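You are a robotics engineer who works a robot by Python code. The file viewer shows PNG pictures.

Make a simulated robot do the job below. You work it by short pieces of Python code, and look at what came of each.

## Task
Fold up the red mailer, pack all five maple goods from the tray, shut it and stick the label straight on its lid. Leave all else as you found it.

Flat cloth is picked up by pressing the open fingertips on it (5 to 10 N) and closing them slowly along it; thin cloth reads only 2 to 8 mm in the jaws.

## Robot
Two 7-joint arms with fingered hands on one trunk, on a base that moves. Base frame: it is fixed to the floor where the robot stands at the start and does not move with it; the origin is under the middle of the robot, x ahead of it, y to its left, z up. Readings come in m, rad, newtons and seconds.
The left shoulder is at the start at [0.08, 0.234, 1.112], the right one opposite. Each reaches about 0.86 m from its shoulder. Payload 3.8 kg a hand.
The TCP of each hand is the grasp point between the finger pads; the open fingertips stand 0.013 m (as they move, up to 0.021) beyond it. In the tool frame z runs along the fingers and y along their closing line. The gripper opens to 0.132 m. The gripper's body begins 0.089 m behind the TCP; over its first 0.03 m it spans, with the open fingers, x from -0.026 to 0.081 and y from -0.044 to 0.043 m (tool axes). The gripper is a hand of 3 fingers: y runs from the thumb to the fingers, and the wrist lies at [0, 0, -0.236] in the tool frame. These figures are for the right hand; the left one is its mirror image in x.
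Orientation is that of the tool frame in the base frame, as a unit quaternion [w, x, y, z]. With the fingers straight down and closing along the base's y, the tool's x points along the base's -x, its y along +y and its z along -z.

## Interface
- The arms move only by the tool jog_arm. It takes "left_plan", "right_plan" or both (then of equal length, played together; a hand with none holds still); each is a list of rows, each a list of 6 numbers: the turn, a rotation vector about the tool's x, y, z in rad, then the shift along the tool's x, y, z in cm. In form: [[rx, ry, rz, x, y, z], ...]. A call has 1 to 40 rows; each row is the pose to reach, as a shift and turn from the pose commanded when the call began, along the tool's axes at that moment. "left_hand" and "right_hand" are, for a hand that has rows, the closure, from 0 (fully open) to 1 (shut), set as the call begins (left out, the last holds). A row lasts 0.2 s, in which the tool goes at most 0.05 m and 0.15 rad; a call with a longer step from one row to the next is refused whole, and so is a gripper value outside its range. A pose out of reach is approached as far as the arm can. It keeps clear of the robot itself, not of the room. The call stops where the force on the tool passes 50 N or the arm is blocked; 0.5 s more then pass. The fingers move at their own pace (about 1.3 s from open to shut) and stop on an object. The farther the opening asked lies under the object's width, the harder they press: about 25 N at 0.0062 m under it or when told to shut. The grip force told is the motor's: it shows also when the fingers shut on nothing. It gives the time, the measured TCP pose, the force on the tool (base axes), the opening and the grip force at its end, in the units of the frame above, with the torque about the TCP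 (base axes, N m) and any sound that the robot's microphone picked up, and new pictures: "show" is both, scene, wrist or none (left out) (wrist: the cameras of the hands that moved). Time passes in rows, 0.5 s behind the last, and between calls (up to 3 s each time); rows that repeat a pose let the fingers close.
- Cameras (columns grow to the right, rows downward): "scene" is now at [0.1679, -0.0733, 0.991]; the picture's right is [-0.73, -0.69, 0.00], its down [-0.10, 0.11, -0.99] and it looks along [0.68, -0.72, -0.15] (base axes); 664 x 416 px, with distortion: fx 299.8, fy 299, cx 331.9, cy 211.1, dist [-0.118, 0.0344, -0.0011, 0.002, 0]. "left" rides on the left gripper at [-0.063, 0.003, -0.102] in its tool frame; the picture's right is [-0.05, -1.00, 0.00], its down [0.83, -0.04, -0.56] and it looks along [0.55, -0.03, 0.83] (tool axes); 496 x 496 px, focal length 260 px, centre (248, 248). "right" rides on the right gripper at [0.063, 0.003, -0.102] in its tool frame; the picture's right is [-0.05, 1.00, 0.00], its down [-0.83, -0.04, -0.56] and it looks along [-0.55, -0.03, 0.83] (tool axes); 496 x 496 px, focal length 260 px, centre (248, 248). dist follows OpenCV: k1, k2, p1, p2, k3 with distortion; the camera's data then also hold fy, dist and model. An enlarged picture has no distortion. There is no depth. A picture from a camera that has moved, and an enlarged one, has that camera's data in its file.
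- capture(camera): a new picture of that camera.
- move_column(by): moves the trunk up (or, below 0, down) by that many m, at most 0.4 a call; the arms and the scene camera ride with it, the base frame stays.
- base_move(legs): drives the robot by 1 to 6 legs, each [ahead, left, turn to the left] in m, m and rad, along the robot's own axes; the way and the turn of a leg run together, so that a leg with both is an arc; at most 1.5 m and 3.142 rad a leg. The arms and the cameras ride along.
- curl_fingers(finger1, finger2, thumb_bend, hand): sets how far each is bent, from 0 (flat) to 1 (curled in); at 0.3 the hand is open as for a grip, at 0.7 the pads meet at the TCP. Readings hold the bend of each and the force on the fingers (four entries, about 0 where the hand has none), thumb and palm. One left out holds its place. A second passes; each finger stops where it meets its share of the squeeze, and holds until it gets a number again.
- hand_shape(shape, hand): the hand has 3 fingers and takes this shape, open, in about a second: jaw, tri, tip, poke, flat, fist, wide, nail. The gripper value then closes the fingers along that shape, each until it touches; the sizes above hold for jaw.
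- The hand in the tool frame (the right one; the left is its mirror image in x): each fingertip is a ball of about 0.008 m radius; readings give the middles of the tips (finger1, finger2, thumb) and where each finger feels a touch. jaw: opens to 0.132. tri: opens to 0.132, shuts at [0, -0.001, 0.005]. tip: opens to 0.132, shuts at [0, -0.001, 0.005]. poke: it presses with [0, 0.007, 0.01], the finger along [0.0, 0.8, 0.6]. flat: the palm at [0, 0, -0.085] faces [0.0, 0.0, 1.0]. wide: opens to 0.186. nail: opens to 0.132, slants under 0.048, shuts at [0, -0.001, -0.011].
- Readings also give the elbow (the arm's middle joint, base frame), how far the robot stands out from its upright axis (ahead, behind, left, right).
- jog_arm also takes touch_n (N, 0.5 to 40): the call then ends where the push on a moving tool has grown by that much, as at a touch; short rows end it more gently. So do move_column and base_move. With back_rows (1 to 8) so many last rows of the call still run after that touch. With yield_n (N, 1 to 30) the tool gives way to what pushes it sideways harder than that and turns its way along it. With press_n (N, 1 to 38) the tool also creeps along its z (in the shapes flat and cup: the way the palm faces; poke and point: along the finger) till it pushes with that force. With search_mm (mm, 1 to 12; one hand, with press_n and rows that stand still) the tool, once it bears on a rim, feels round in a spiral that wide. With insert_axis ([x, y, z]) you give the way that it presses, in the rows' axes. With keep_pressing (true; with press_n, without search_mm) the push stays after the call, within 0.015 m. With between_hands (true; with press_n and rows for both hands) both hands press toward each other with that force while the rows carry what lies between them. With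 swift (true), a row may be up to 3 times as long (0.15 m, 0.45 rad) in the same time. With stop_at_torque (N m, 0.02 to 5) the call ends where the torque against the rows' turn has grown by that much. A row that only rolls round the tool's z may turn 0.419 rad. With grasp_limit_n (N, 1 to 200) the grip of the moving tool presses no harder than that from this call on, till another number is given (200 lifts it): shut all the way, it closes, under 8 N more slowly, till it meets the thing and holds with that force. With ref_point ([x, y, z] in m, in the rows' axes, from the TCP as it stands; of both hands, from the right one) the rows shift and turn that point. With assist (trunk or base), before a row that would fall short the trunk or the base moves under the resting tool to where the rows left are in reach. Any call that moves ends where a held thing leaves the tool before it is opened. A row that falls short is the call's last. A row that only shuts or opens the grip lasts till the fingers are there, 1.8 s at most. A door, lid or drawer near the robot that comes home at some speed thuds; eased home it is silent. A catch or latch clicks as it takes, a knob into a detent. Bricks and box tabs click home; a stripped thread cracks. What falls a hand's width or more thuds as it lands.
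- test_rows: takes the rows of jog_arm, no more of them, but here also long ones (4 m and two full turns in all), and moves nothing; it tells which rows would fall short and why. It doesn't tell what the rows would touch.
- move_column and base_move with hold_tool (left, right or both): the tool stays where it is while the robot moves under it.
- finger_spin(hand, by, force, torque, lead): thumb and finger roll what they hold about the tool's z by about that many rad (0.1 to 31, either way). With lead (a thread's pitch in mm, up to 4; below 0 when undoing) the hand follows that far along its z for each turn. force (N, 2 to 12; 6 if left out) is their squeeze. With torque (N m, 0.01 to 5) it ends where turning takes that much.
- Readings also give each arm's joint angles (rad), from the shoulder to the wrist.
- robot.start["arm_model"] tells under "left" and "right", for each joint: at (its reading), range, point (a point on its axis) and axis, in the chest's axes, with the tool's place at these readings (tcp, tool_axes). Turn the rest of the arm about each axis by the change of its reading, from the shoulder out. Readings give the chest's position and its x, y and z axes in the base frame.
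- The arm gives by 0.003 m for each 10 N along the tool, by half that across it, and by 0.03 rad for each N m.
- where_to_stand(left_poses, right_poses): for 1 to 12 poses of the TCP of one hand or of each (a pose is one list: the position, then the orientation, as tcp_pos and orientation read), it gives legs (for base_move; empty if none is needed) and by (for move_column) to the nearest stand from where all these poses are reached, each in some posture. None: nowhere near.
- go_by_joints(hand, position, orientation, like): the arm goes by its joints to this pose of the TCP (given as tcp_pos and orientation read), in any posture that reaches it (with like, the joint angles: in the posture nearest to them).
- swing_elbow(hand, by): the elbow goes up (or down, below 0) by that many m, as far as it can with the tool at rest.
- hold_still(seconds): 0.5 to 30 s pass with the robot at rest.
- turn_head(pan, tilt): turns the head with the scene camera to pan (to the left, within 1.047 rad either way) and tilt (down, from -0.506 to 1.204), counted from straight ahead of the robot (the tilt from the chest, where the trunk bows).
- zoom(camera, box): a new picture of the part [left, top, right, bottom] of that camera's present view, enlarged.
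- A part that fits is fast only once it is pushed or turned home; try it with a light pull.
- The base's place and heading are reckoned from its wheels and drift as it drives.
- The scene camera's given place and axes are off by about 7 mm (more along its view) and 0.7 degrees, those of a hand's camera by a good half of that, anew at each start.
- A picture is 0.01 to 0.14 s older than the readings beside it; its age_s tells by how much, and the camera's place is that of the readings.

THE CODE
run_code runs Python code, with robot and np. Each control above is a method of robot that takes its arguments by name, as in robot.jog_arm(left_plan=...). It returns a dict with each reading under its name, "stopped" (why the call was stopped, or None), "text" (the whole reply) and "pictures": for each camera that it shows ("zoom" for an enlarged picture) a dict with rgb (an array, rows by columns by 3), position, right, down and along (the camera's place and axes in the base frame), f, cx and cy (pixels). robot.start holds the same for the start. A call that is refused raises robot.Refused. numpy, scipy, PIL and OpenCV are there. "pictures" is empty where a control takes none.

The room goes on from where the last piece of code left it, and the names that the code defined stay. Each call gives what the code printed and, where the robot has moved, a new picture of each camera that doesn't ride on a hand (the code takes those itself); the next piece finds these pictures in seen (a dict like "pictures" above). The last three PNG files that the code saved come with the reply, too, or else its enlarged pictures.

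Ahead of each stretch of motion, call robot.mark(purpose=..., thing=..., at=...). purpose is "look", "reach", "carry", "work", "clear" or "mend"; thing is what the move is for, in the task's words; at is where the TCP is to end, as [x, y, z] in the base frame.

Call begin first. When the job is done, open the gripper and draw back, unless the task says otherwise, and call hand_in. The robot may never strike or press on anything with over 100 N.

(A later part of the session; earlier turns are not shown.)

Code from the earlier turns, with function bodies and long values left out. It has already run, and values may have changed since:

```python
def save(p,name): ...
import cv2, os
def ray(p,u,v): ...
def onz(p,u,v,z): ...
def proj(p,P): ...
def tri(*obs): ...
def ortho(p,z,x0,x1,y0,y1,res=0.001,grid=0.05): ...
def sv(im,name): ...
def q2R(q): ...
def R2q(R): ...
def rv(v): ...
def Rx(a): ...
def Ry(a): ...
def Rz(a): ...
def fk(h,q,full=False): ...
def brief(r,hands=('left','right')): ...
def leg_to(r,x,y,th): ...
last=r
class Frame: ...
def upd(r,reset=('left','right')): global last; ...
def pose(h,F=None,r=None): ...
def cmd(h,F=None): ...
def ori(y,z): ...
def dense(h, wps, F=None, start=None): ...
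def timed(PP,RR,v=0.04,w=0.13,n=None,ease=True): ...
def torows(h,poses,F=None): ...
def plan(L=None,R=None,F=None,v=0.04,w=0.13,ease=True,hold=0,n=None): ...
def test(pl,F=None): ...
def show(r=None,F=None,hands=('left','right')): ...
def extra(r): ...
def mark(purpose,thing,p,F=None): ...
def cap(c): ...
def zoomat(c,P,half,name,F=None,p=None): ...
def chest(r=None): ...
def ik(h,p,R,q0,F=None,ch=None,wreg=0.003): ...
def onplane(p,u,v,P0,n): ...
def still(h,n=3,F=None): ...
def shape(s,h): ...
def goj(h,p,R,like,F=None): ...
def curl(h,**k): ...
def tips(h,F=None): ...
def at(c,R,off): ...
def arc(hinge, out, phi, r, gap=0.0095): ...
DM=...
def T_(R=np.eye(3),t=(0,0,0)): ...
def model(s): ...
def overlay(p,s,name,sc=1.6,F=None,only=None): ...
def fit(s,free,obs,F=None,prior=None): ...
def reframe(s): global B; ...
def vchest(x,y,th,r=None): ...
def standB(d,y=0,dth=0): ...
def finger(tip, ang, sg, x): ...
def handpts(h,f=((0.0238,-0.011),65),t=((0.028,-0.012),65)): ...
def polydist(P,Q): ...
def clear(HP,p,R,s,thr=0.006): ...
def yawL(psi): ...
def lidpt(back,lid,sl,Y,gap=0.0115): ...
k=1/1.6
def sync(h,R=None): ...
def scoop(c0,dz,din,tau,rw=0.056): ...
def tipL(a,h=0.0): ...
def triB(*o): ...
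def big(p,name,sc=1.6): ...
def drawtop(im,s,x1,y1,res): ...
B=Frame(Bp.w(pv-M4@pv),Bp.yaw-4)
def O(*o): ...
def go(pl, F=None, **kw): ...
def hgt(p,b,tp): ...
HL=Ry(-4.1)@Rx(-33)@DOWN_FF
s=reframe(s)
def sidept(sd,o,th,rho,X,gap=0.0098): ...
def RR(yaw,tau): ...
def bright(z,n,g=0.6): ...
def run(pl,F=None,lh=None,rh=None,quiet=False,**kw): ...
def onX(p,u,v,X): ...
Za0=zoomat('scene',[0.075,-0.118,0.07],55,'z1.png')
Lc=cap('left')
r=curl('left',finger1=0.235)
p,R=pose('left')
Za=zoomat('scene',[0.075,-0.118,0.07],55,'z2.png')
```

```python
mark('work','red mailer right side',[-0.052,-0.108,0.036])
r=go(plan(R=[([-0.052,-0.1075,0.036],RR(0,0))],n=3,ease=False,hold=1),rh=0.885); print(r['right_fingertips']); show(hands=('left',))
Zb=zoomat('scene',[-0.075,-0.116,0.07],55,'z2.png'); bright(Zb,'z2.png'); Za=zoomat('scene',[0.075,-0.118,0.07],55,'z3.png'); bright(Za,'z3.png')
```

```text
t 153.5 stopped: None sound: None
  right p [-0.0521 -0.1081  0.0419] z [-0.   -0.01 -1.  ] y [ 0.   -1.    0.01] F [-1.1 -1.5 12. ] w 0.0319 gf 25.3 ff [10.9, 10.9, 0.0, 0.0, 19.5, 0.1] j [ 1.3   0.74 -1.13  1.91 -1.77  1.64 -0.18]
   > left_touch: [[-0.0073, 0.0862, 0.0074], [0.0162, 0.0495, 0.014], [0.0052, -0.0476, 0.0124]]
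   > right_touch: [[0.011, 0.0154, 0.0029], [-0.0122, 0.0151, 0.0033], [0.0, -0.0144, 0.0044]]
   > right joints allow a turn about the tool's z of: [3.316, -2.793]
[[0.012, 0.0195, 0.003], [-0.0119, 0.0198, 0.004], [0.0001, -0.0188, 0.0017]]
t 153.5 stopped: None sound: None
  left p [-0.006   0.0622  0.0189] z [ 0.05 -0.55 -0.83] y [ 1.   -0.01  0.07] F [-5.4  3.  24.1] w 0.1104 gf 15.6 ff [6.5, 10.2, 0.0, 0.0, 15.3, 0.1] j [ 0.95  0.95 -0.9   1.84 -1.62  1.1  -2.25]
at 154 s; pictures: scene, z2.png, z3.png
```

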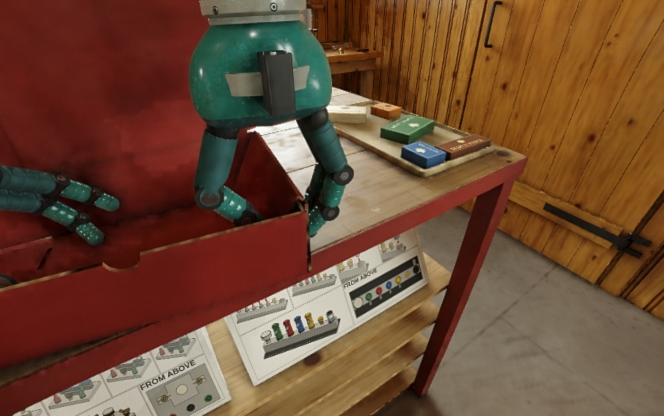

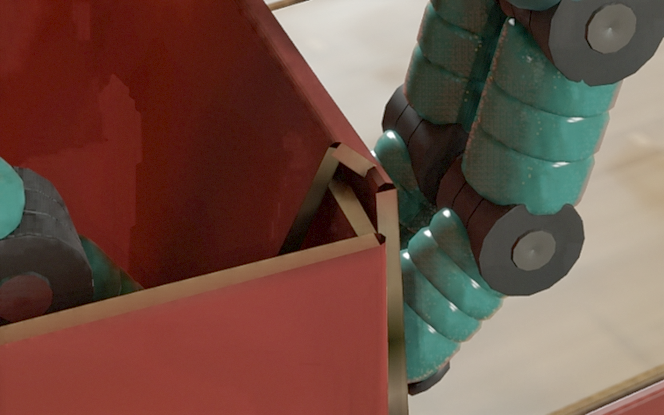

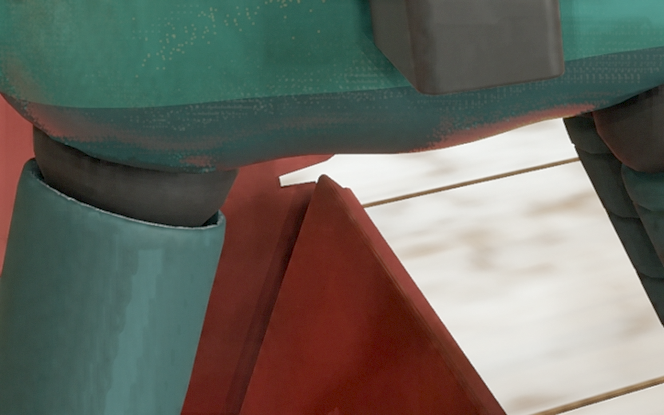

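```python
FF=np.array([0,0.038,0.005])
mark('mend','red mailer right side',[-0.025,-0.0785,0.09])
pl=plan(R=[([-0.052,-0.106,0.05],RR(0,0)),([-0.045,-0.103,0.098],None),at([-0.025,-0.1165,0.096],RR(0,0),FF)],v=0.022); pl['right']=[([-0.052,-0.1075,0.042],RR(0,0))]*2+pl['right']
pl['right']=[(np.array(p),R) for p,R in pl['right']]
r=go(pl,rh=0.68); print(r['right_fingertips'])
Zb=zoomat('scene',[-0.075,-0.116,0.07],55,'z2.png'); bright(Zb,'z2.png'); Rc=cap('right'); big(Rc,'o1.png')
```

```text
t 155.4 stopped: None sound: None
  right p [-0.0251 -0.0789  0.1025] z [-0.01 -0.01 -1.  ] y [ 0.   -1.    0.01] F [ 0.2 -0.6  0.4] w 0.06 gf 0.0 ff [0.1, 0.0, 0.0, 0.0, 0.0, 0.0] j [ 1.44  0.67 -1.07  1.78 -1.66  1.72 -0.2 ]
   > left_touch: [[-0.0074, 0.0875, 0.0064], [0.0155, 0.0498, 0.014], [0.0054, -0.0492, 0.0143]]
   > right joints allow a turn about the tool's z of: [3.142, -2.793]
[[0.0121, 0.0376, 0.0049], [-0.0116, 0.0368, 0.0054], [0.0008, -0.0391, 0.0044]]
at 155 s; pictures: scene, z2.png, o1.png
```

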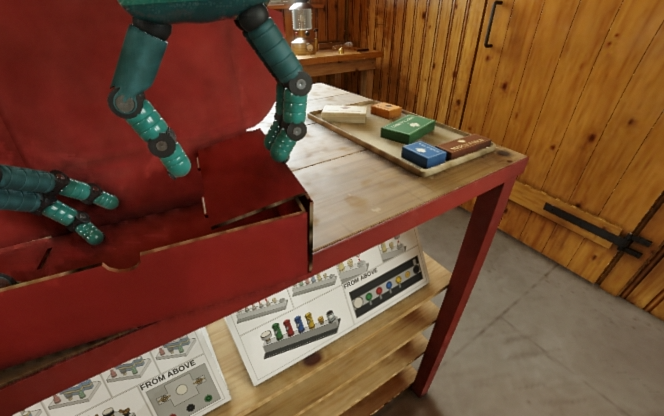

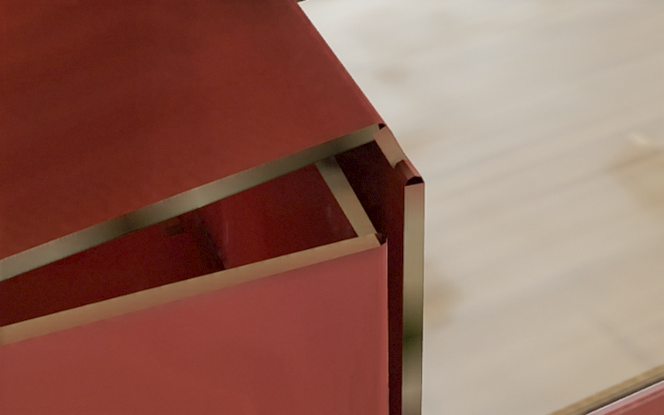

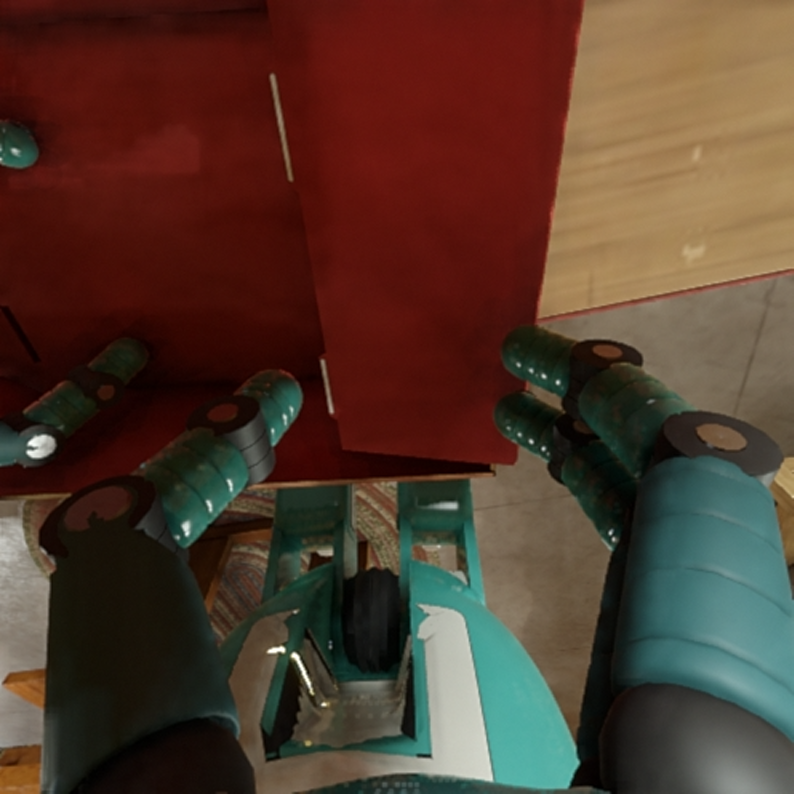

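```python
import inspect
show()
print(s)
S=cap('scene');Rr=cap('right');Lf=cap('left')
big(S,'s.png');big(Rr,'r.png');big(Lf,'l.png')
```

```text
t 155.4 stopped: None sound: None
  left p [-0.0055  0.0622  0.019 ] z [ 0.05 -0.55 -0.83] y [ 1.   -0.01  0.07] F [-6.   2.  22.7] w 0.112 gf 14.4 ff [6.1, 8.6, 0.1, 0.0, 14.8, 0.1] j [ 0.95  0.95 -0.9   1.84 -1.62  1.1  -2.25]
  right p [-0.0251 -0.0789  0.1025] z [-0.01 -0.01 -1.  ] y [ 0.   -1.    0.01] F [ 0.2 -0.6  0.4] w 0.06 gf 0.0 ff [0.1, 0.0, 0.0, 0.0, 0.0, 0.0] j [ 1.44  0.67 -1.07  1.78 -1.66  1.72 -0.2 ]
{'front': np.float64(82.2477567904248), 'x': 0, 'y': 0, 'z': 0, 'yaw': 0, 'pitch': 0, 'roll': 0, 'back': 91.5, 'lid': 0, 'wR': -6, 'oR': 90, 'eBR': 91, 'oL': 2, 'aL': 2, 'eFL': 45, 'eFR': 91, 'eBL': 3, 'wL': -7, 'aR': 90, 'bR': 90}
at 155 s; pictures: s.png, r.png, l.png
```

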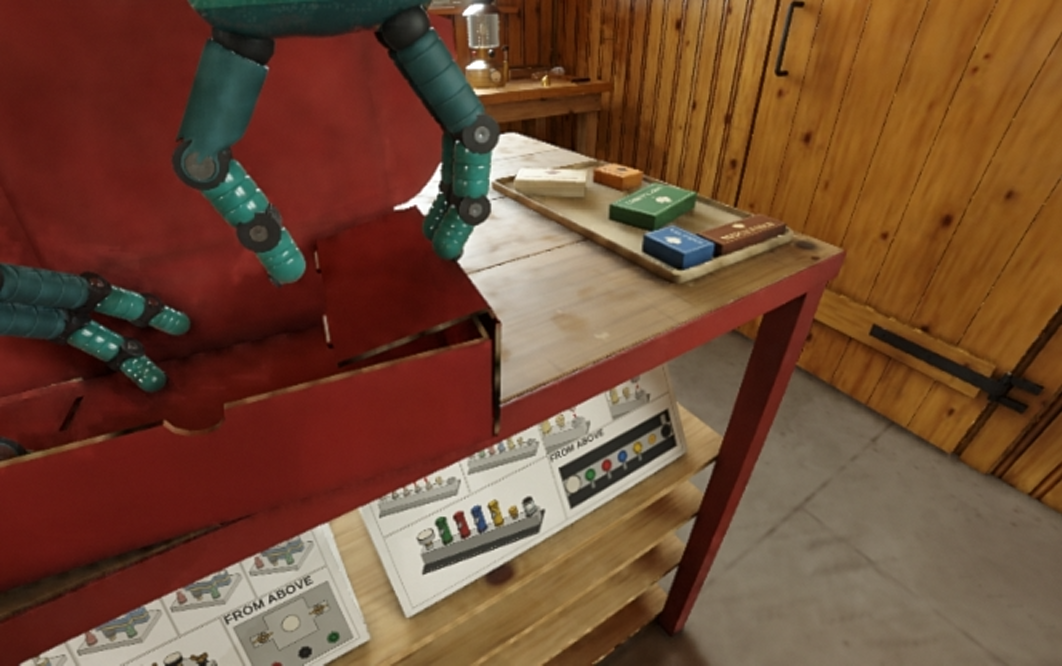

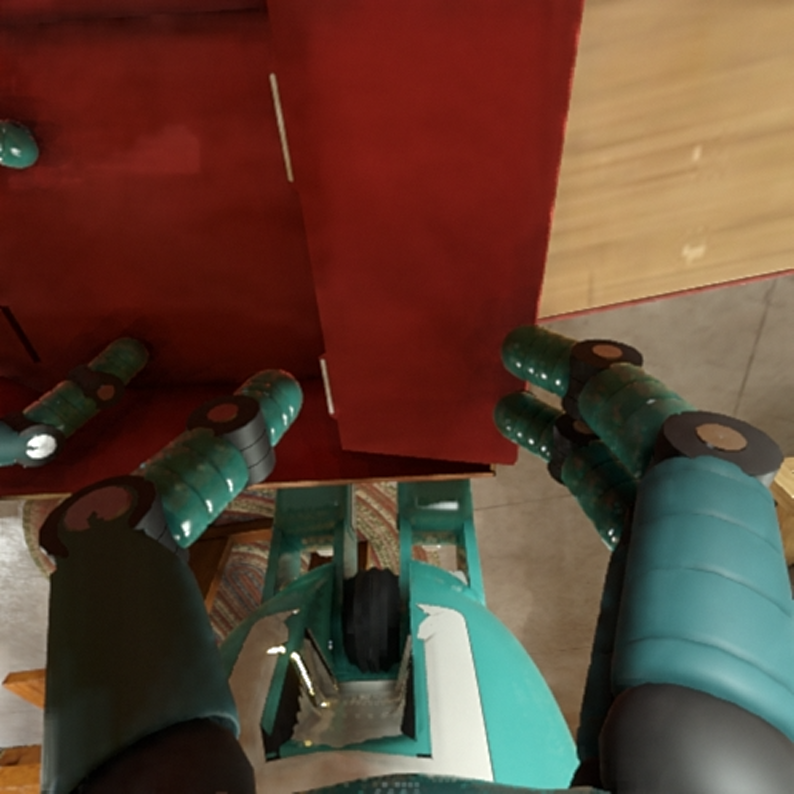

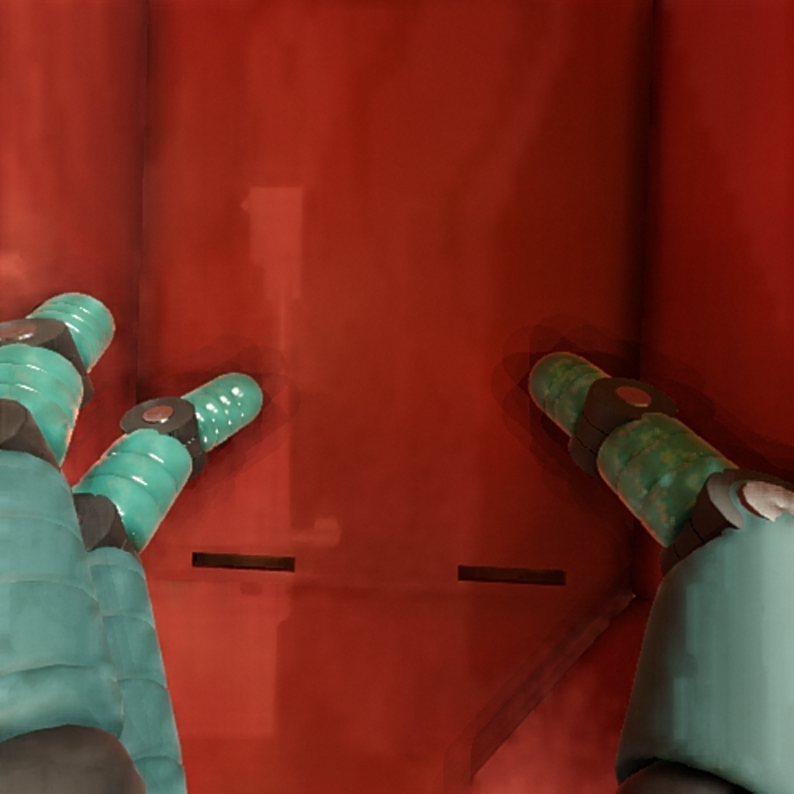

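```python
z1=zoomat('scene',np.array([-0.078,-0.117,0.07]),40,'z1.png')
z2=zoomat('right',np.array([-0.07,-0.115,0.075]),60,'z2.png')
bright(z1,'z1.png');bright(z2,'z2.png')
print(tips('right')); print(DM)
```

```text
(array([[-0.0123, -0.116 ,  0.097 ],
       [-0.0364, -0.115 ,  0.097 ],
       [-0.0252, -0.0387,  0.097 ]]), array([[ 0.0127,  0.0375,  0.004 ],
       [-0.0114,  0.0365,  0.004 ],
       [-0.0002, -0.0398,  0.004 ]]))
{'hd': 0.079, 'hw': 0.1238, 'ew': 0.1206, 'H': 0.0735, 'HB': 0.0725, 'HO': 0.072, 'ST': 0.007, 'HI': 0.0715, 'EL': 0.074, 'LD': 0.156, 'LW': 0.1115, 'WG': 0.064, 'TK': 0.064, 'TW': 0.106}
at 155 s; pictures: scene, z1.png, z2.png
```

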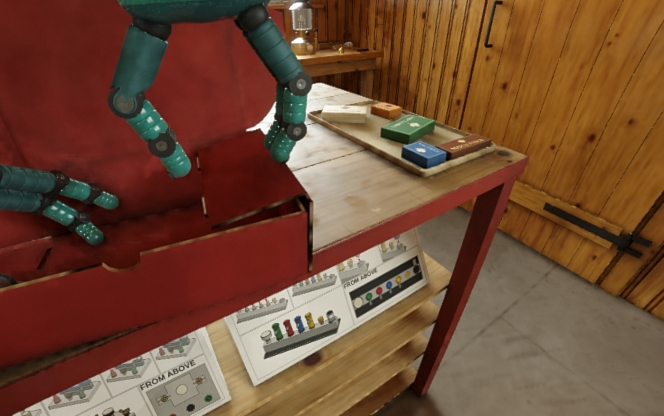

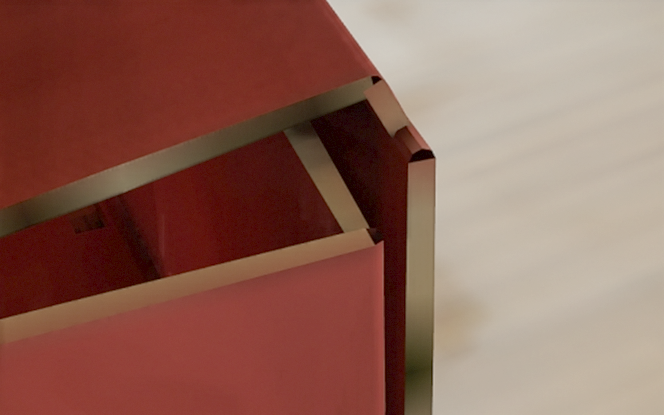

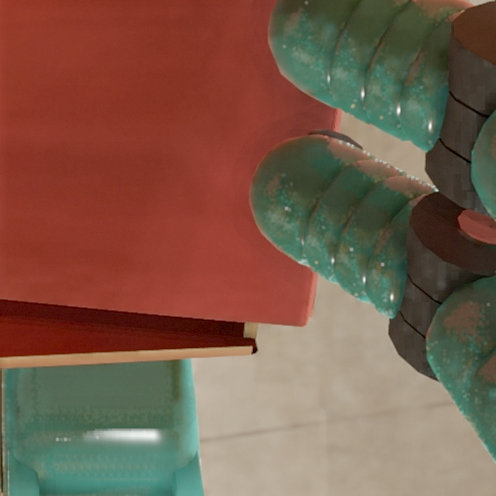

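```python
T,_=tips('right')
print(proj(Rr,B.w(T))*1.6)
print([onz(B.cam(Rr),u*k,v*k,0.081) for u,v in [(583,0),(540,320),(516,463)]])
mark('work','red mailer: right inner side panel',(-0.022,-0.078,0.083))
R=RR(0,0)
r=go(plan(R=[(np.array([-0.022,-0.086,0.096]),R)],v=0.01,ease=False))
r=go(plan(R=[(np.array([-0.022,-0.0825,0.091]),R),(np.array([-0.022,-0.078,0.082]),R)],v=0.003,ease=False,hold=1),touch_n=28)
z1=zoomat('scene',np.array([-0.078,-0.117,0.07]),40,'z1.png');bright(z1,'z1.png')
Rr=cap('right');big(Rr,'r.png');print(tips('right'))
```

```text
[[527.9723 324.5708]
 [514.8755 396.1999]
 [263.1396 376.5526]]
[array([ 0.0564, -0.1234,  0.081 ]), array([-0.0184, -0.1248,  0.081 ]), array([-0.0799, -0.1241,  0.081 ])]
t 156.1 stopped: None sound: None
  right p [-0.022  -0.0865  0.096 ] z [-0.01 -0.01 -1.  ] y [ 0.   -1.    0.01] F [0.4 0.1 0.4] w 0.06 gf 0.2 ff [0.1, 0.0, 0.0, 0.0, 0.0, 0.0] j [ 1.42  0.69 -1.08  1.78 -1.67  1.71 -0.22]
   > left_touch: [[-0.0078, 0.0874, 0.0065], [0.0154, 0.0485, 0.0141], [0.0059, -0.0495, 0.0146]]
   > right joints allow a turn about the tool's z of: [3.142, -2.793]
t 157.7 stopped: None sound: None
  right p [-0.022  -0.0766  0.0928] z [-0.   -0.03 -1.  ] y [-0.   -1.    0.03] F [-1.5 -0.3 21.6] w 0.06 gf 0.1 ff [11.4, 13.0, 0.0, 0.0, 0.1, 0.1] j [ 1.43  0.65 -1.1   1.75 -1.69  1.72 -0.21]
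   > left_touch: [[-0.0069, 0.0888, 0.0074], [0.0165, 0.0498, 0.0137], [0.0053, -0.0485, 0.0129]]
   > right_touch: [[0.0128, 0.0387, 0.0144], [-0.0117, 0.038, 0.0138], -]
   > right joints allow a turn about the tool's z of: [3.316, -2.793]
(array([[-0.0094, -0.1152,  0.078 ],
       [-0.0342, -0.1154,  0.078 ],
       [-0.0223, -0.038 ,  0.078 ]]), array([[ 0.0126,  0.0372,  0.004 ],
       [-0.0122,  0.0374,  0.004 ],
       [-0.0003, -0.04  ,  0.004 ]]))
at 158 s; pictures: scene, z1.png, r.png
```

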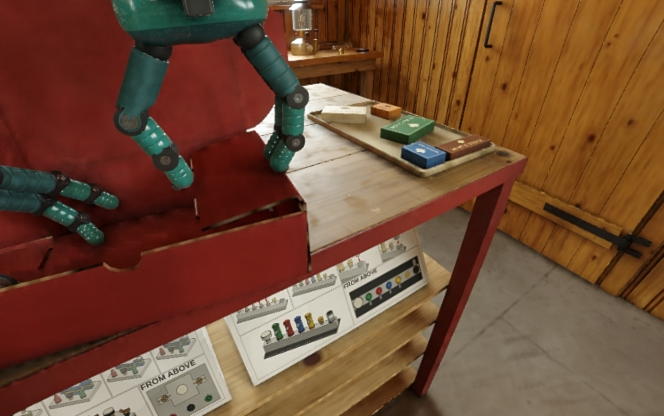

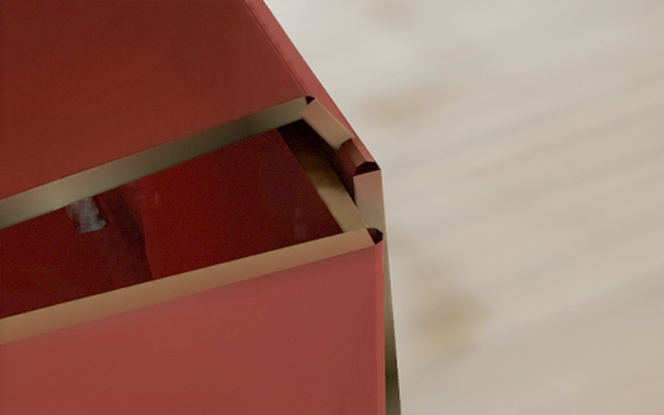

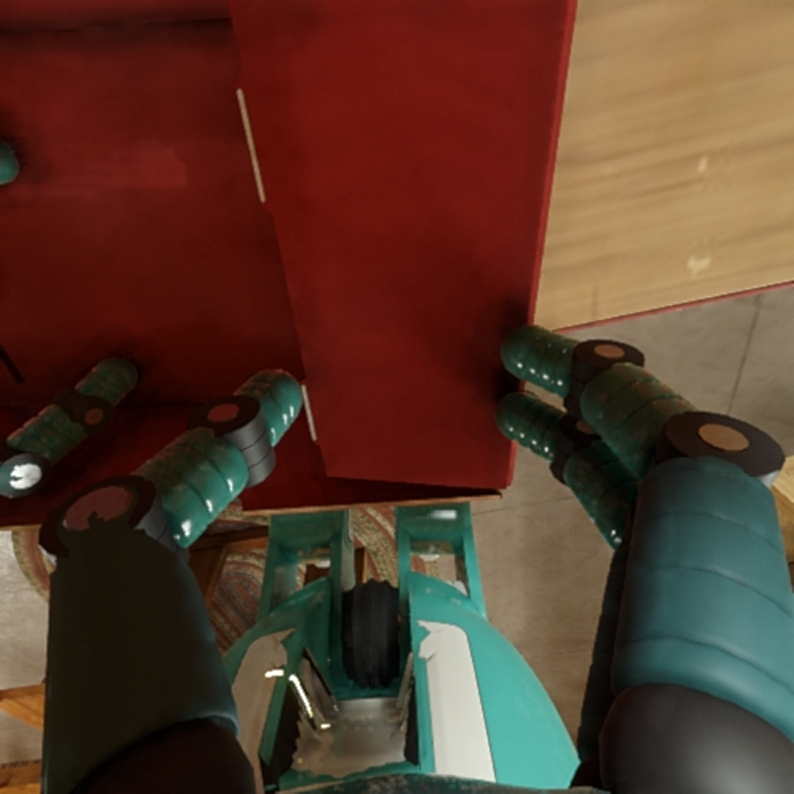

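```python
z2=zoomat('scene',np.array([0.076,-0.09,0.07]),55,'z2.png');bright(z2,'z2.png',0.5)
z3=zoomat('scene',np.array([-0.03,-0.09,0.06]),80,'z3.png');bright(z3,'z3.png',0.5)
bright(dict(rgb=cv2.resize(Rr['rgb'],None,fx=2,fy=2,interpolation=cv2.INTER_CUBIC)),'r.png',0.55)
```

```text
at 158 s; pictures: z2.png, z3.png, r.png
```

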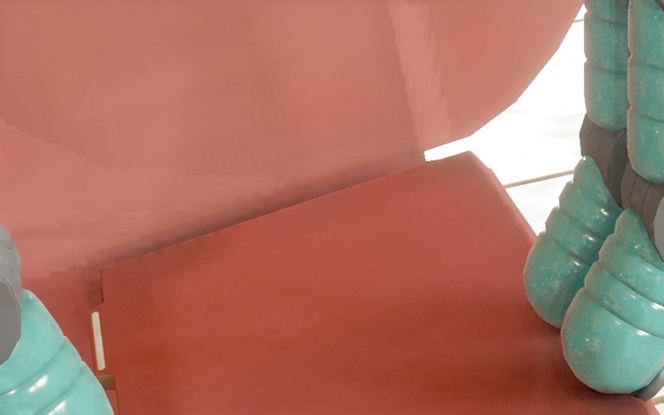

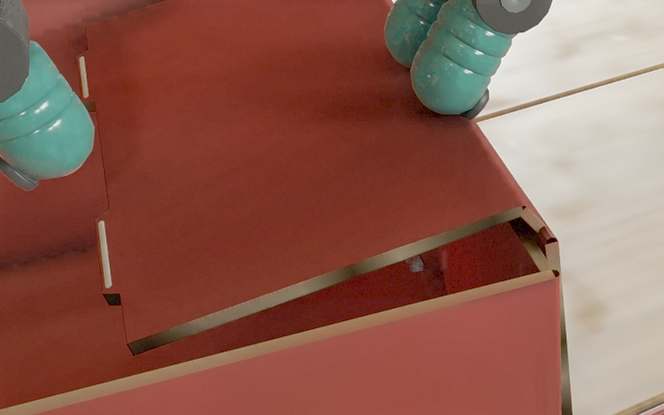

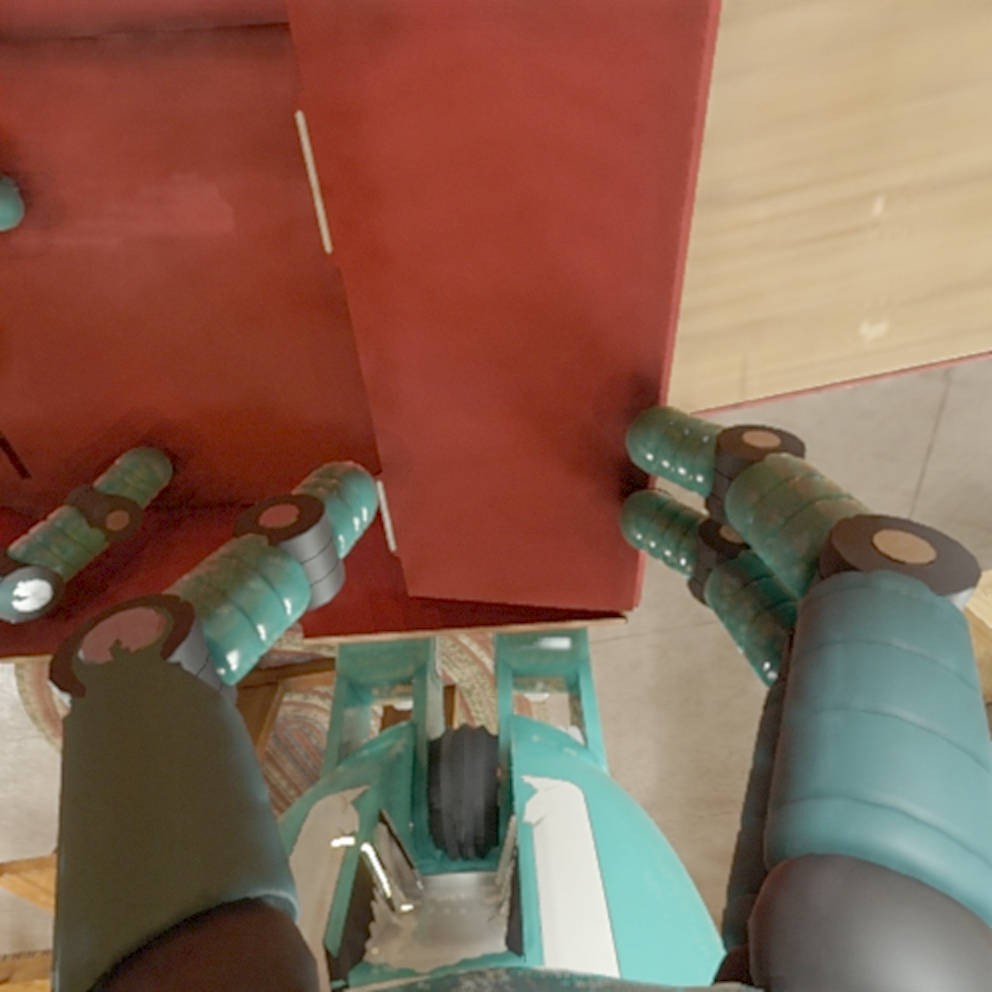

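```python
show(); print(last['left_finger forces'], last['text'][:1800])
print(tips('left'))
S=cap('scene');Lf=cap('left')
t=dict(s,oR=91,aR=38,bR=70,y=0.004)
overlay(S,t,'s.png');overlay(Rr,t,'r.png');overlay(Lf,t,'l.png')
```

```text
t 157.7 stopped: None sound: None
  left p [-0.0063  0.0622  0.0189] z [ 0.05 -0.55 -0.83] y [ 1.   -0.01  0.07] F [-4.3  3.6 23.7] w 0.1123 gf 15.4 ff [5.6, 8.9, 0.1, 0.0, 16.4, 0.0] j [ 0.95  0.95 -0.9   1.84 -1.62  1.1  -2.25]
  right p [-0.022  -0.0766  0.0928] z [-0.   -0.03 -1.  ] y [-0.   -1.    0.03] F [-1.5 -0.3 21.6] w 0.06 gf 0.1 ff [11.4, 13.0, 0.0, 0.0, 0.1, 0.1] j [ 1.43  0.65 -1.1   1.75 -1.69  1.72 -0.21]
[5.6, 8.9, 0.1, 0.0, 16.4, 0.0] time_s: 157.7
left_tcp_pos: [0.5297, -0.4851, 0.8799]
left_orientation: [0.201, 0.765, 0.576, -0.208]
left_ft_force: [-3.2, 4.6, 23.7]
left_torque: [0.12, 0.32, -0.22]
left_grip_width: 0.1123
left_grip_force: 15.4
left_shape: fingers
left_bend: [0.23, 0.46, 0.44]
left_finger forces: [5.6, 8.9, 0.1, 0.0, 16.4, 0.0]
left_fingertips: [[-0.0114, 0.0827, 0.0012], [0.0115, 0.0479, 0.0061], [-0.0004, -0.0452, 0.0036]]
left_touch: [[-0.0069, 0.0888, 0.0074], [0.0165, 0.0498, 0.0137], [0.0053, -0.0485, 0.0129]]
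left_joint angles: [0.948, 0.948, -0.897, 1.843, -1.625, 1.101, -2.253]
left_elbow: [0.43, -0.0848, 1.0748]
right_tcp_pos: [0.4795, -0.6155, 0.9538]
right_orientation: [0.014, 0.992, -0.127, -0.002]
right_ft_force: [-1.5, 0.1, 21.6]
right_torque: [-0.84, 0.23, -0.04]
right_grip_width: 0.06
right_grip_force: 0.1
right_shape: wide
right_bend: [0.52, 0.52, 0.52]
right_finger forces: [11.4, 13.0, 0.0, 0.0, 0.1, 0.1]
right_fingertips: [[0.0121, 0.0376, 0.0049], [-0.0123, 0.0382, 0.0051], [0.0008, -0.0391, 0.0044]]
right_touch: [[0.0128, 0.0387, 0.0144], [-0.0117, 0.038, 0.0138], -]
right_joint angles: [1.433, 0.651, -1.096, 1.752, -1.689, 1.719, -0.208]
right_elbow: [0.3263, -0.8595, 1.1546]
right joints allow a turn about the tool's z of: [3.316, -2.793]
trunk travel left (down, up): [-0.481, 0.001]
robot x, y, heading: [0.0813, -0.4611, -0.248]
stands out: [0.528, 0.28, 0.524, 0.39]
chest position: [0.0652, -0.4575, 1.1831]
chest axes: [[0.9619, -0.246, -0.1194], [0.2477, 0.9688, -0.0002], [0.1157, -0.0293, 0.9929]]
head pan, tilt: [-0.421, 0.621]
(array([[ 0.077 ,  0.053 ,  0.019 ],
       [ 0.0446,  0.0704, -0.001 ],
       [-0.0492,  0.0615,  0.001 ]]), array([[-0.0041,  0.0817,  0.0106],
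       [ 0.02  ,  0.0479,  0.016 ],
       [ 0.0076, -0.0455,  0.0142]]))
at 158 s; pictures: scene, s.png, r.png, l.png
```

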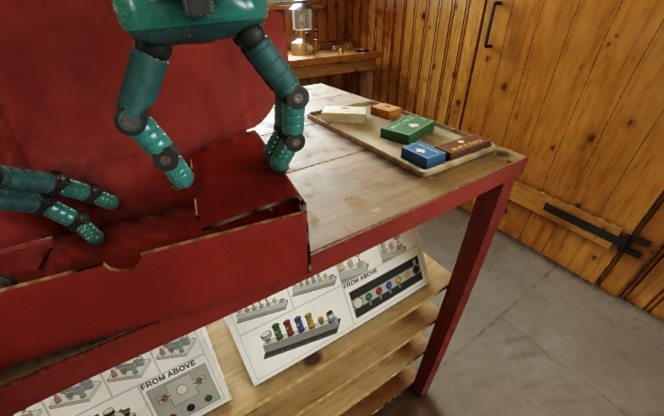

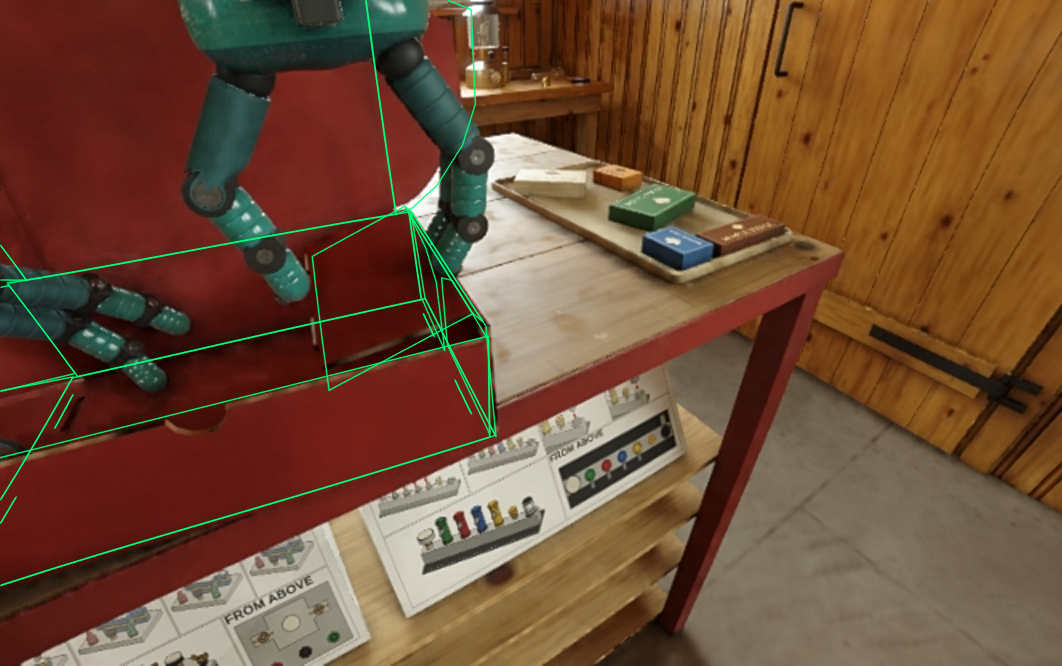

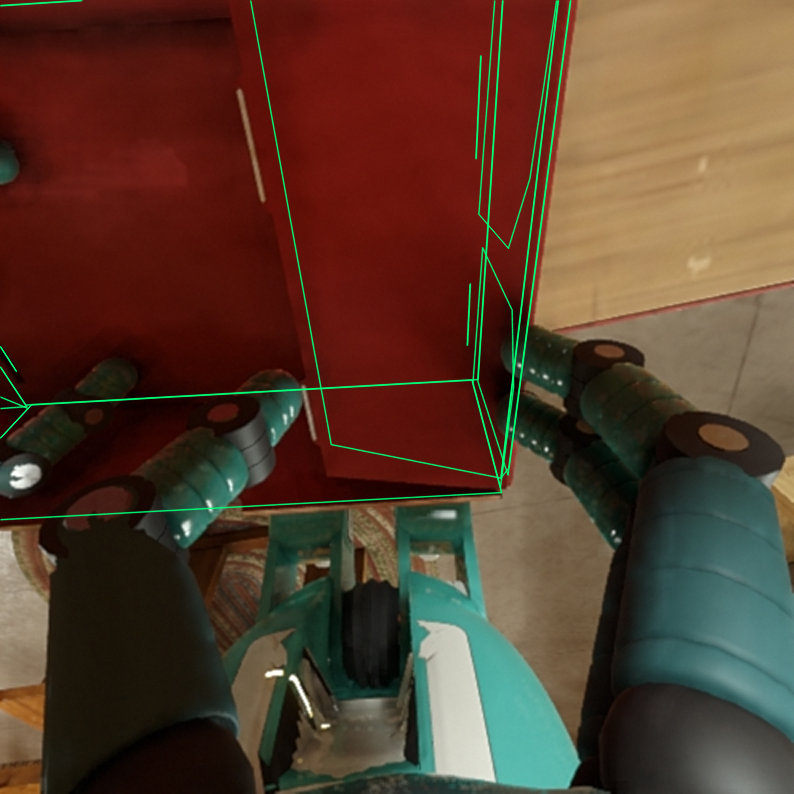

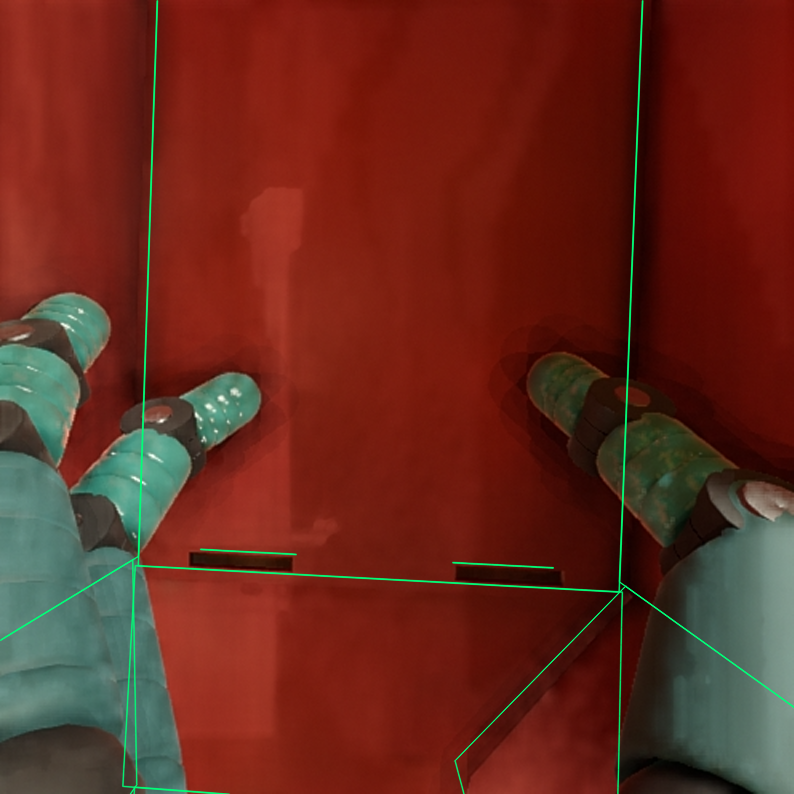

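```python
z1=robot.zoom(camera='scene',box=[0,230,110,299])['pictures']['zoom'];bright(z1,'z1.png',0.55)
z2=robot.zoom(camera='right',box=[0,230,120,350])['pictures']['zoom'];bright(z2,'z2.png',0.55)
z3=robot.zoom(camera='left',box=[330,260,496,426])['pictures']['zoom'];bright(z3,'z3.png',0.55)
```

```text
at 158 s; pictures: z1.png, z2.png, z3.png
```

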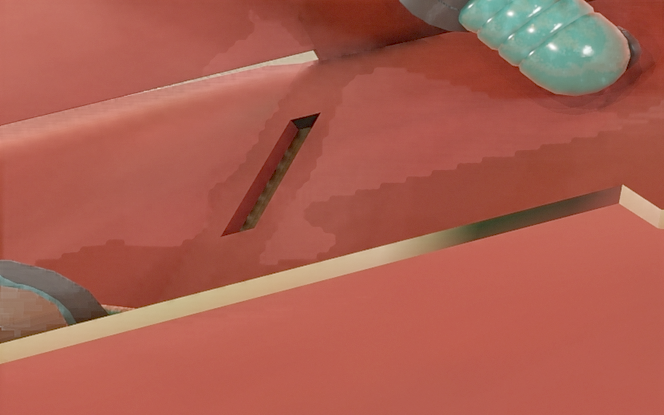

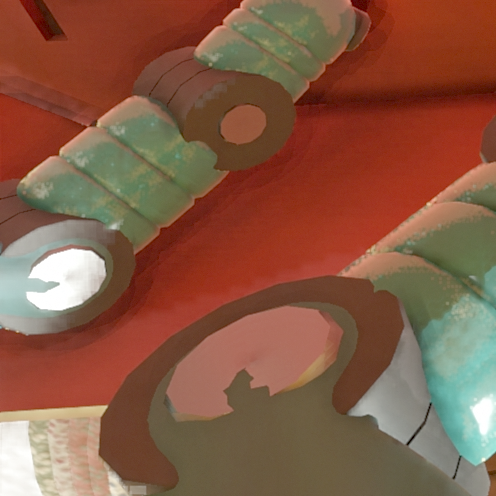

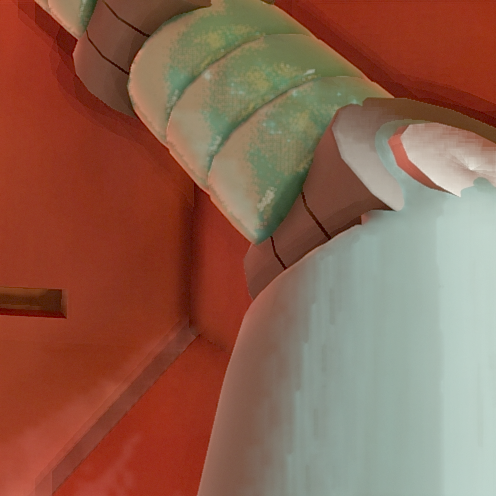

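```python
print(triB((z2,65,280),(z3,465,155)))
print(triB((z2,243,123),(Lf,630*k,393*k)))
p,R=pose('left')
J=finger((0.0452,0.0036),50,-1,0); print([p+R@j for j in J])
# joint disc radius
o,d=ray(z2,65,280);o2,d2=ray(z2,65,335); print(np.arccos(d@d2))
```

```text
(array([-0.0596,  0.079 ,  0.0604]), [0.0013, 0.0013])
(array([-0.0186,  0.0398,  0.078 ]), [0.0126, 0.0126])
[array([-0.0409,  0.1103,  0.0893]), array([-0.0607,  0.0858,  0.0505]), array([-0.0672,  0.0676,  0.0225]), array([-0.0512,  0.0605,  0.0128])]
0.03718931763238034
at 158 s; pictures: none, as the robot has not moved
```

```python
X,e=tri((z2,65,280),(z3,465,155)); X=B.l(X); print(X,e, np.linalg.norm(B.l(z2['position'])-X)*0.0372)
X2,e=tri((z2,243,123),(Lf,630*k,393*k)); print(B.l(X2),e)
# front wall base line, top edge
print([onz(B.cam(Lf),u*k,v*k,0.003) for u,v in [(632,595),(645,300),(655,0),(140,400),(150,0)]])
print([onz(B.cam(Rr),u*k,v*k,0.075) for u,v in [(0,530),(500,497)]], onz(B.cam(z2),420,96,0.003))
```

```text
[-0.0772  0.0836  0.0624] [0.0008, 0.0008] 0.008913667750332982
[-0.0653  0.0648  0.0356] [0.0015, 0.0015]
[array([-0.0833,  0.1288,  0.003 ]), array([-0.0837,  0.0345,  0.003 ]), array([-0.0831, -0.0607,  0.003 ]), array([0.0801, 0.0725, 0.003 ]), array([ 0.0813, -0.0607,  0.003 ])]
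[array([-0.0965,  0.0959,  0.075 ]), array([-0.0929, -0.1168,  0.075 ])] [-0.0845  0.0541  0.003 ]
at 158 s; pictures: none, as the robot has not moved
```

```python
sync('left'); print(cmd('left'))
mark('mend','red mailer: hold the base with a narrower stance',(0.002,0.062,0.019))
r=go(plan(L=[(np.array([-0.005,0.062,0.024]),HL)],v=0.01,ease=False))
r=go(plan(L=[(np.array([0.002,0.062,0.024]),HL)],v=0.004,ease=False,hold=1),lh=0.78)
print(last['left_shape'],last['left_fingertips'])
z1=zoomat('scene',np.array([-0.078,-0.117,0.07]),40,'z1.png');bright(z1,'z1.png')
Rr=cap('right');big(Rr,'r.png');show()
```

```text
sync left [ 0.0004  0.0012 -0.0127]
(array([-0.0044,  0.0638,  0.0074]), array([[ 0.0416,  0.9977,  0.0535],
       [ 0.836 , -0.0055, -0.5487],
       [-0.5472,  0.0675, -0.8343]]))
t 158.9 stopped: stopped in row 2 (left hand): the held thing left the tool; the commanded pose is now the measured one sound: None
  left p [-0.0036  0.0602  0.0256] z [ 0.06 -0.54 -0.84] y [ 1.   -0.    0.08] F [-0.2  0.3  0.7] w 0.1091 gf 0.0 ff [0.1, 0.0, 0.1, 0.0, 0.0, 0.0] j [ 0.96  0.96 -0.89  1.87 -1.64  1.11 -2.21]
   > right_touch: [[0.0114, 0.0385, 0.0157], -, -]
   > left joints allow a turn about the tool's z of: [0.698, -5.236]
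   > stopped in row 2 (left hand): the held thing left the tool; the commanded pose is now the measured one
sync left [-0.0015  0.001  -0.0017]
sync left [0. 0. 0.]
t 160.6 stopped: None sound: None
  left p [-0.0046  0.0623  0.0239] z [ 0.06 -0.55 -0.83] y [ 1.   -0.    0.07] F [ 0.7  0.1 -0.9] w 0.1107 gf 0.1 ff [0.0, 0.0, 0.1, 0.0, 0.0, 0.0] j [ 0.96  0.96 -0.89  1.86 -1.63  1.11 -2.24]
   > right_touch: [[0.0119, 0.037, 0.0139], [-0.0074, 0.0393, 0.0141], -]
   > left joints allow a turn about the tool's z of: [0.698, -5.236]
t 162.4 stopped: None sound: None
  left p [0.0023 0.0629 0.0244] z [ 0.06 -0.55 -0.83] y [ 1.   -0.    0.07] F [-1.3  0.7 -0.8] w 0.0395 gf 0.0 ff [0.0, 0.0, 0.1, 0.1, 0.0, 0.1] j [ 0.96  0.94 -0.89  1.83 -1.62  1.11 -2.26]
   > right_touch: [[0.0125, 0.0392, 0.0153], [-0.0138, 0.0388, 0.0148], -]
   > left joints allow a turn about the tool's z of: [0.698, -5.236]
wide [[-0.0125, 0.03, 0.0048], [0.0121, 0.0264, 0.0054], [0.0004, -0.0284, 0.0045]]
t 162.4 stopped: None sound: None
  left p [0.0023 0.0629 0.0244] z [ 0.06 -0.55 -0.83] y [ 1.   -0.    0.07] F [-1.3  0.7 -0.8] w 0.0395 gf 0.0 ff [0.0, 0.0, 0.1, 0.1, 0.0, 0.1] j [ 0.96  0.94 -0.89  1.83 -1.62  1.11 -2.26]
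  right p [-0.02   -0.0776  0.0938] z [ 0.   -0.03 -1.  ] y [-0.   -1.    0.03] F [-0.1 -1.4  3.7] w 0.0599 gf 0.1 ff [3.5, 0.7, 0.0, 0.0, 0.0, 0.0] j [ 1.44  0.65 -1.1   1.76 -1.69  1.73 -0.2 ]
at 162 s; pictures: scene, z1.png, r.png
```

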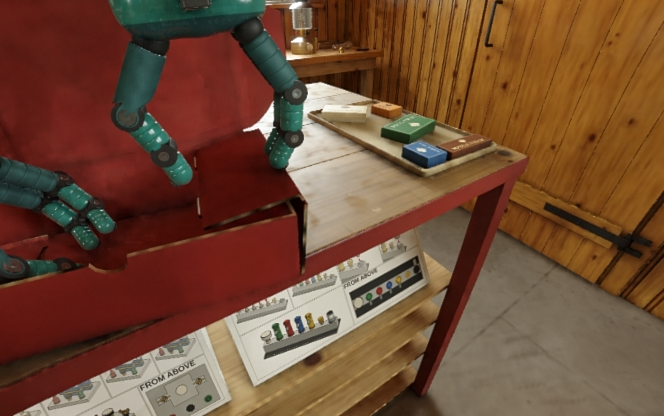

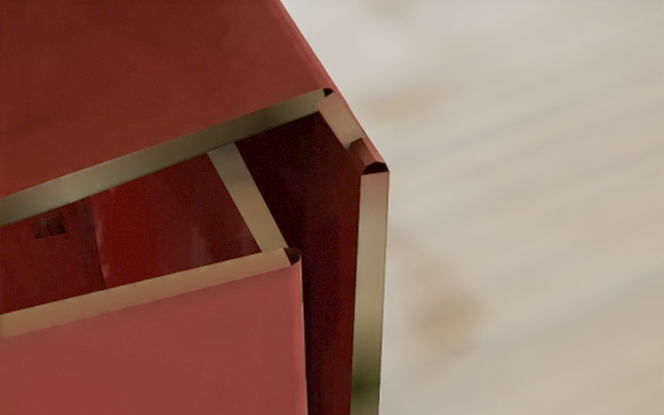

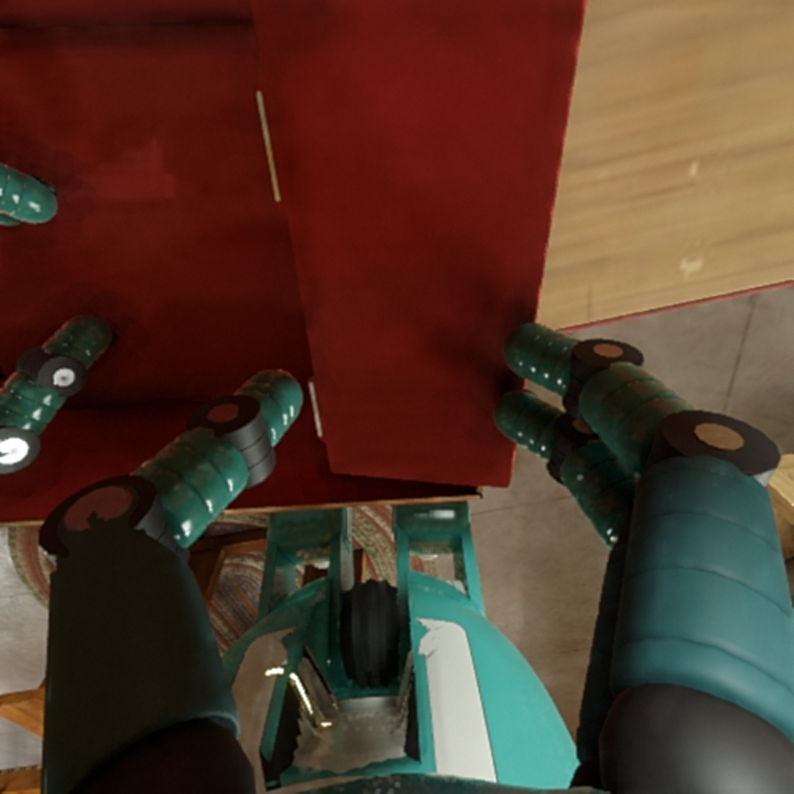

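```python
sync('right')
p,R=cmd('left')
mark('work','red mailer: hold the base',(0.002,0.062,0.019))
r=go(plan(L=[(p+[0,0,-0.008],None)],v=0.005,ease=False,hold=4),press_n=22,keep_pressing=True,insert_axis=list(R.T@[0,0,-1]))
S=cap('scene');Lf=cap('left');Rr=cap('right');show()
t=dict(s,oR=85,aR=30,bR=75,y=0.012)
overlay(S,t,'s.png');overlay(Rr,t,'r.png');overlay(Lf,t,'l.png')
```

```text
sync right [0.0006 0.0006 0.0116]
t 164.1 stopped: None sound: None
  left p [0.0049 0.0629 0.021 ] z [ 0.08 -0.55 -0.83] y [1.   0.   0.09] F [ 0.5  2.  23.1] w 0.0401 gf 0.1 ff [0.0, 21.1, 0.1, 0.0, 1.1, 0.0] j [ 0.96  0.94 -0.9   1.83 -1.64  1.09 -2.26]
   > left_touch: [-, [0.0154, 0.0257, 0.0138], [0.0052, -0.0332, 0.0144]]
   > right_touch: [[0.012, 0.0395, 0.0152], -, -]
   > left joints allow a turn about the tool's z of: [0.698, -5.236]
sync left [ 0.0004  0.0011 -0.0079]
t 164.1 stopped: None sound: None
  left p [0.0049 0.0629 0.021 ] z [ 0.08 -0.55 -0.83] y [1.   0.   0.09] F [ 0.5  2.  23.1] w 0.0401 gf 0.1 ff [0.0, 21.1, 0.1, 0.0, 1.1, 0.0] j [ 0.96  0.94 -0.9   1.83 -1.64  1.09 -2.26]
  right p [-0.0211 -0.078   0.0911] z [ 0.   -0.03 -1.  ] y [-0.   -1.    0.03] F [-1.9 -0.4  1.6] w 0.0599 gf 0.1 ff [1.2, 0.1, 0.1, 0.0, 0.0, 0.0] j [ 1.44  0.65 -1.1   1.75 -1.69  1.72 -0.2 ]
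at 164 s; pictures: scene, s.png, r.png, l.png
```

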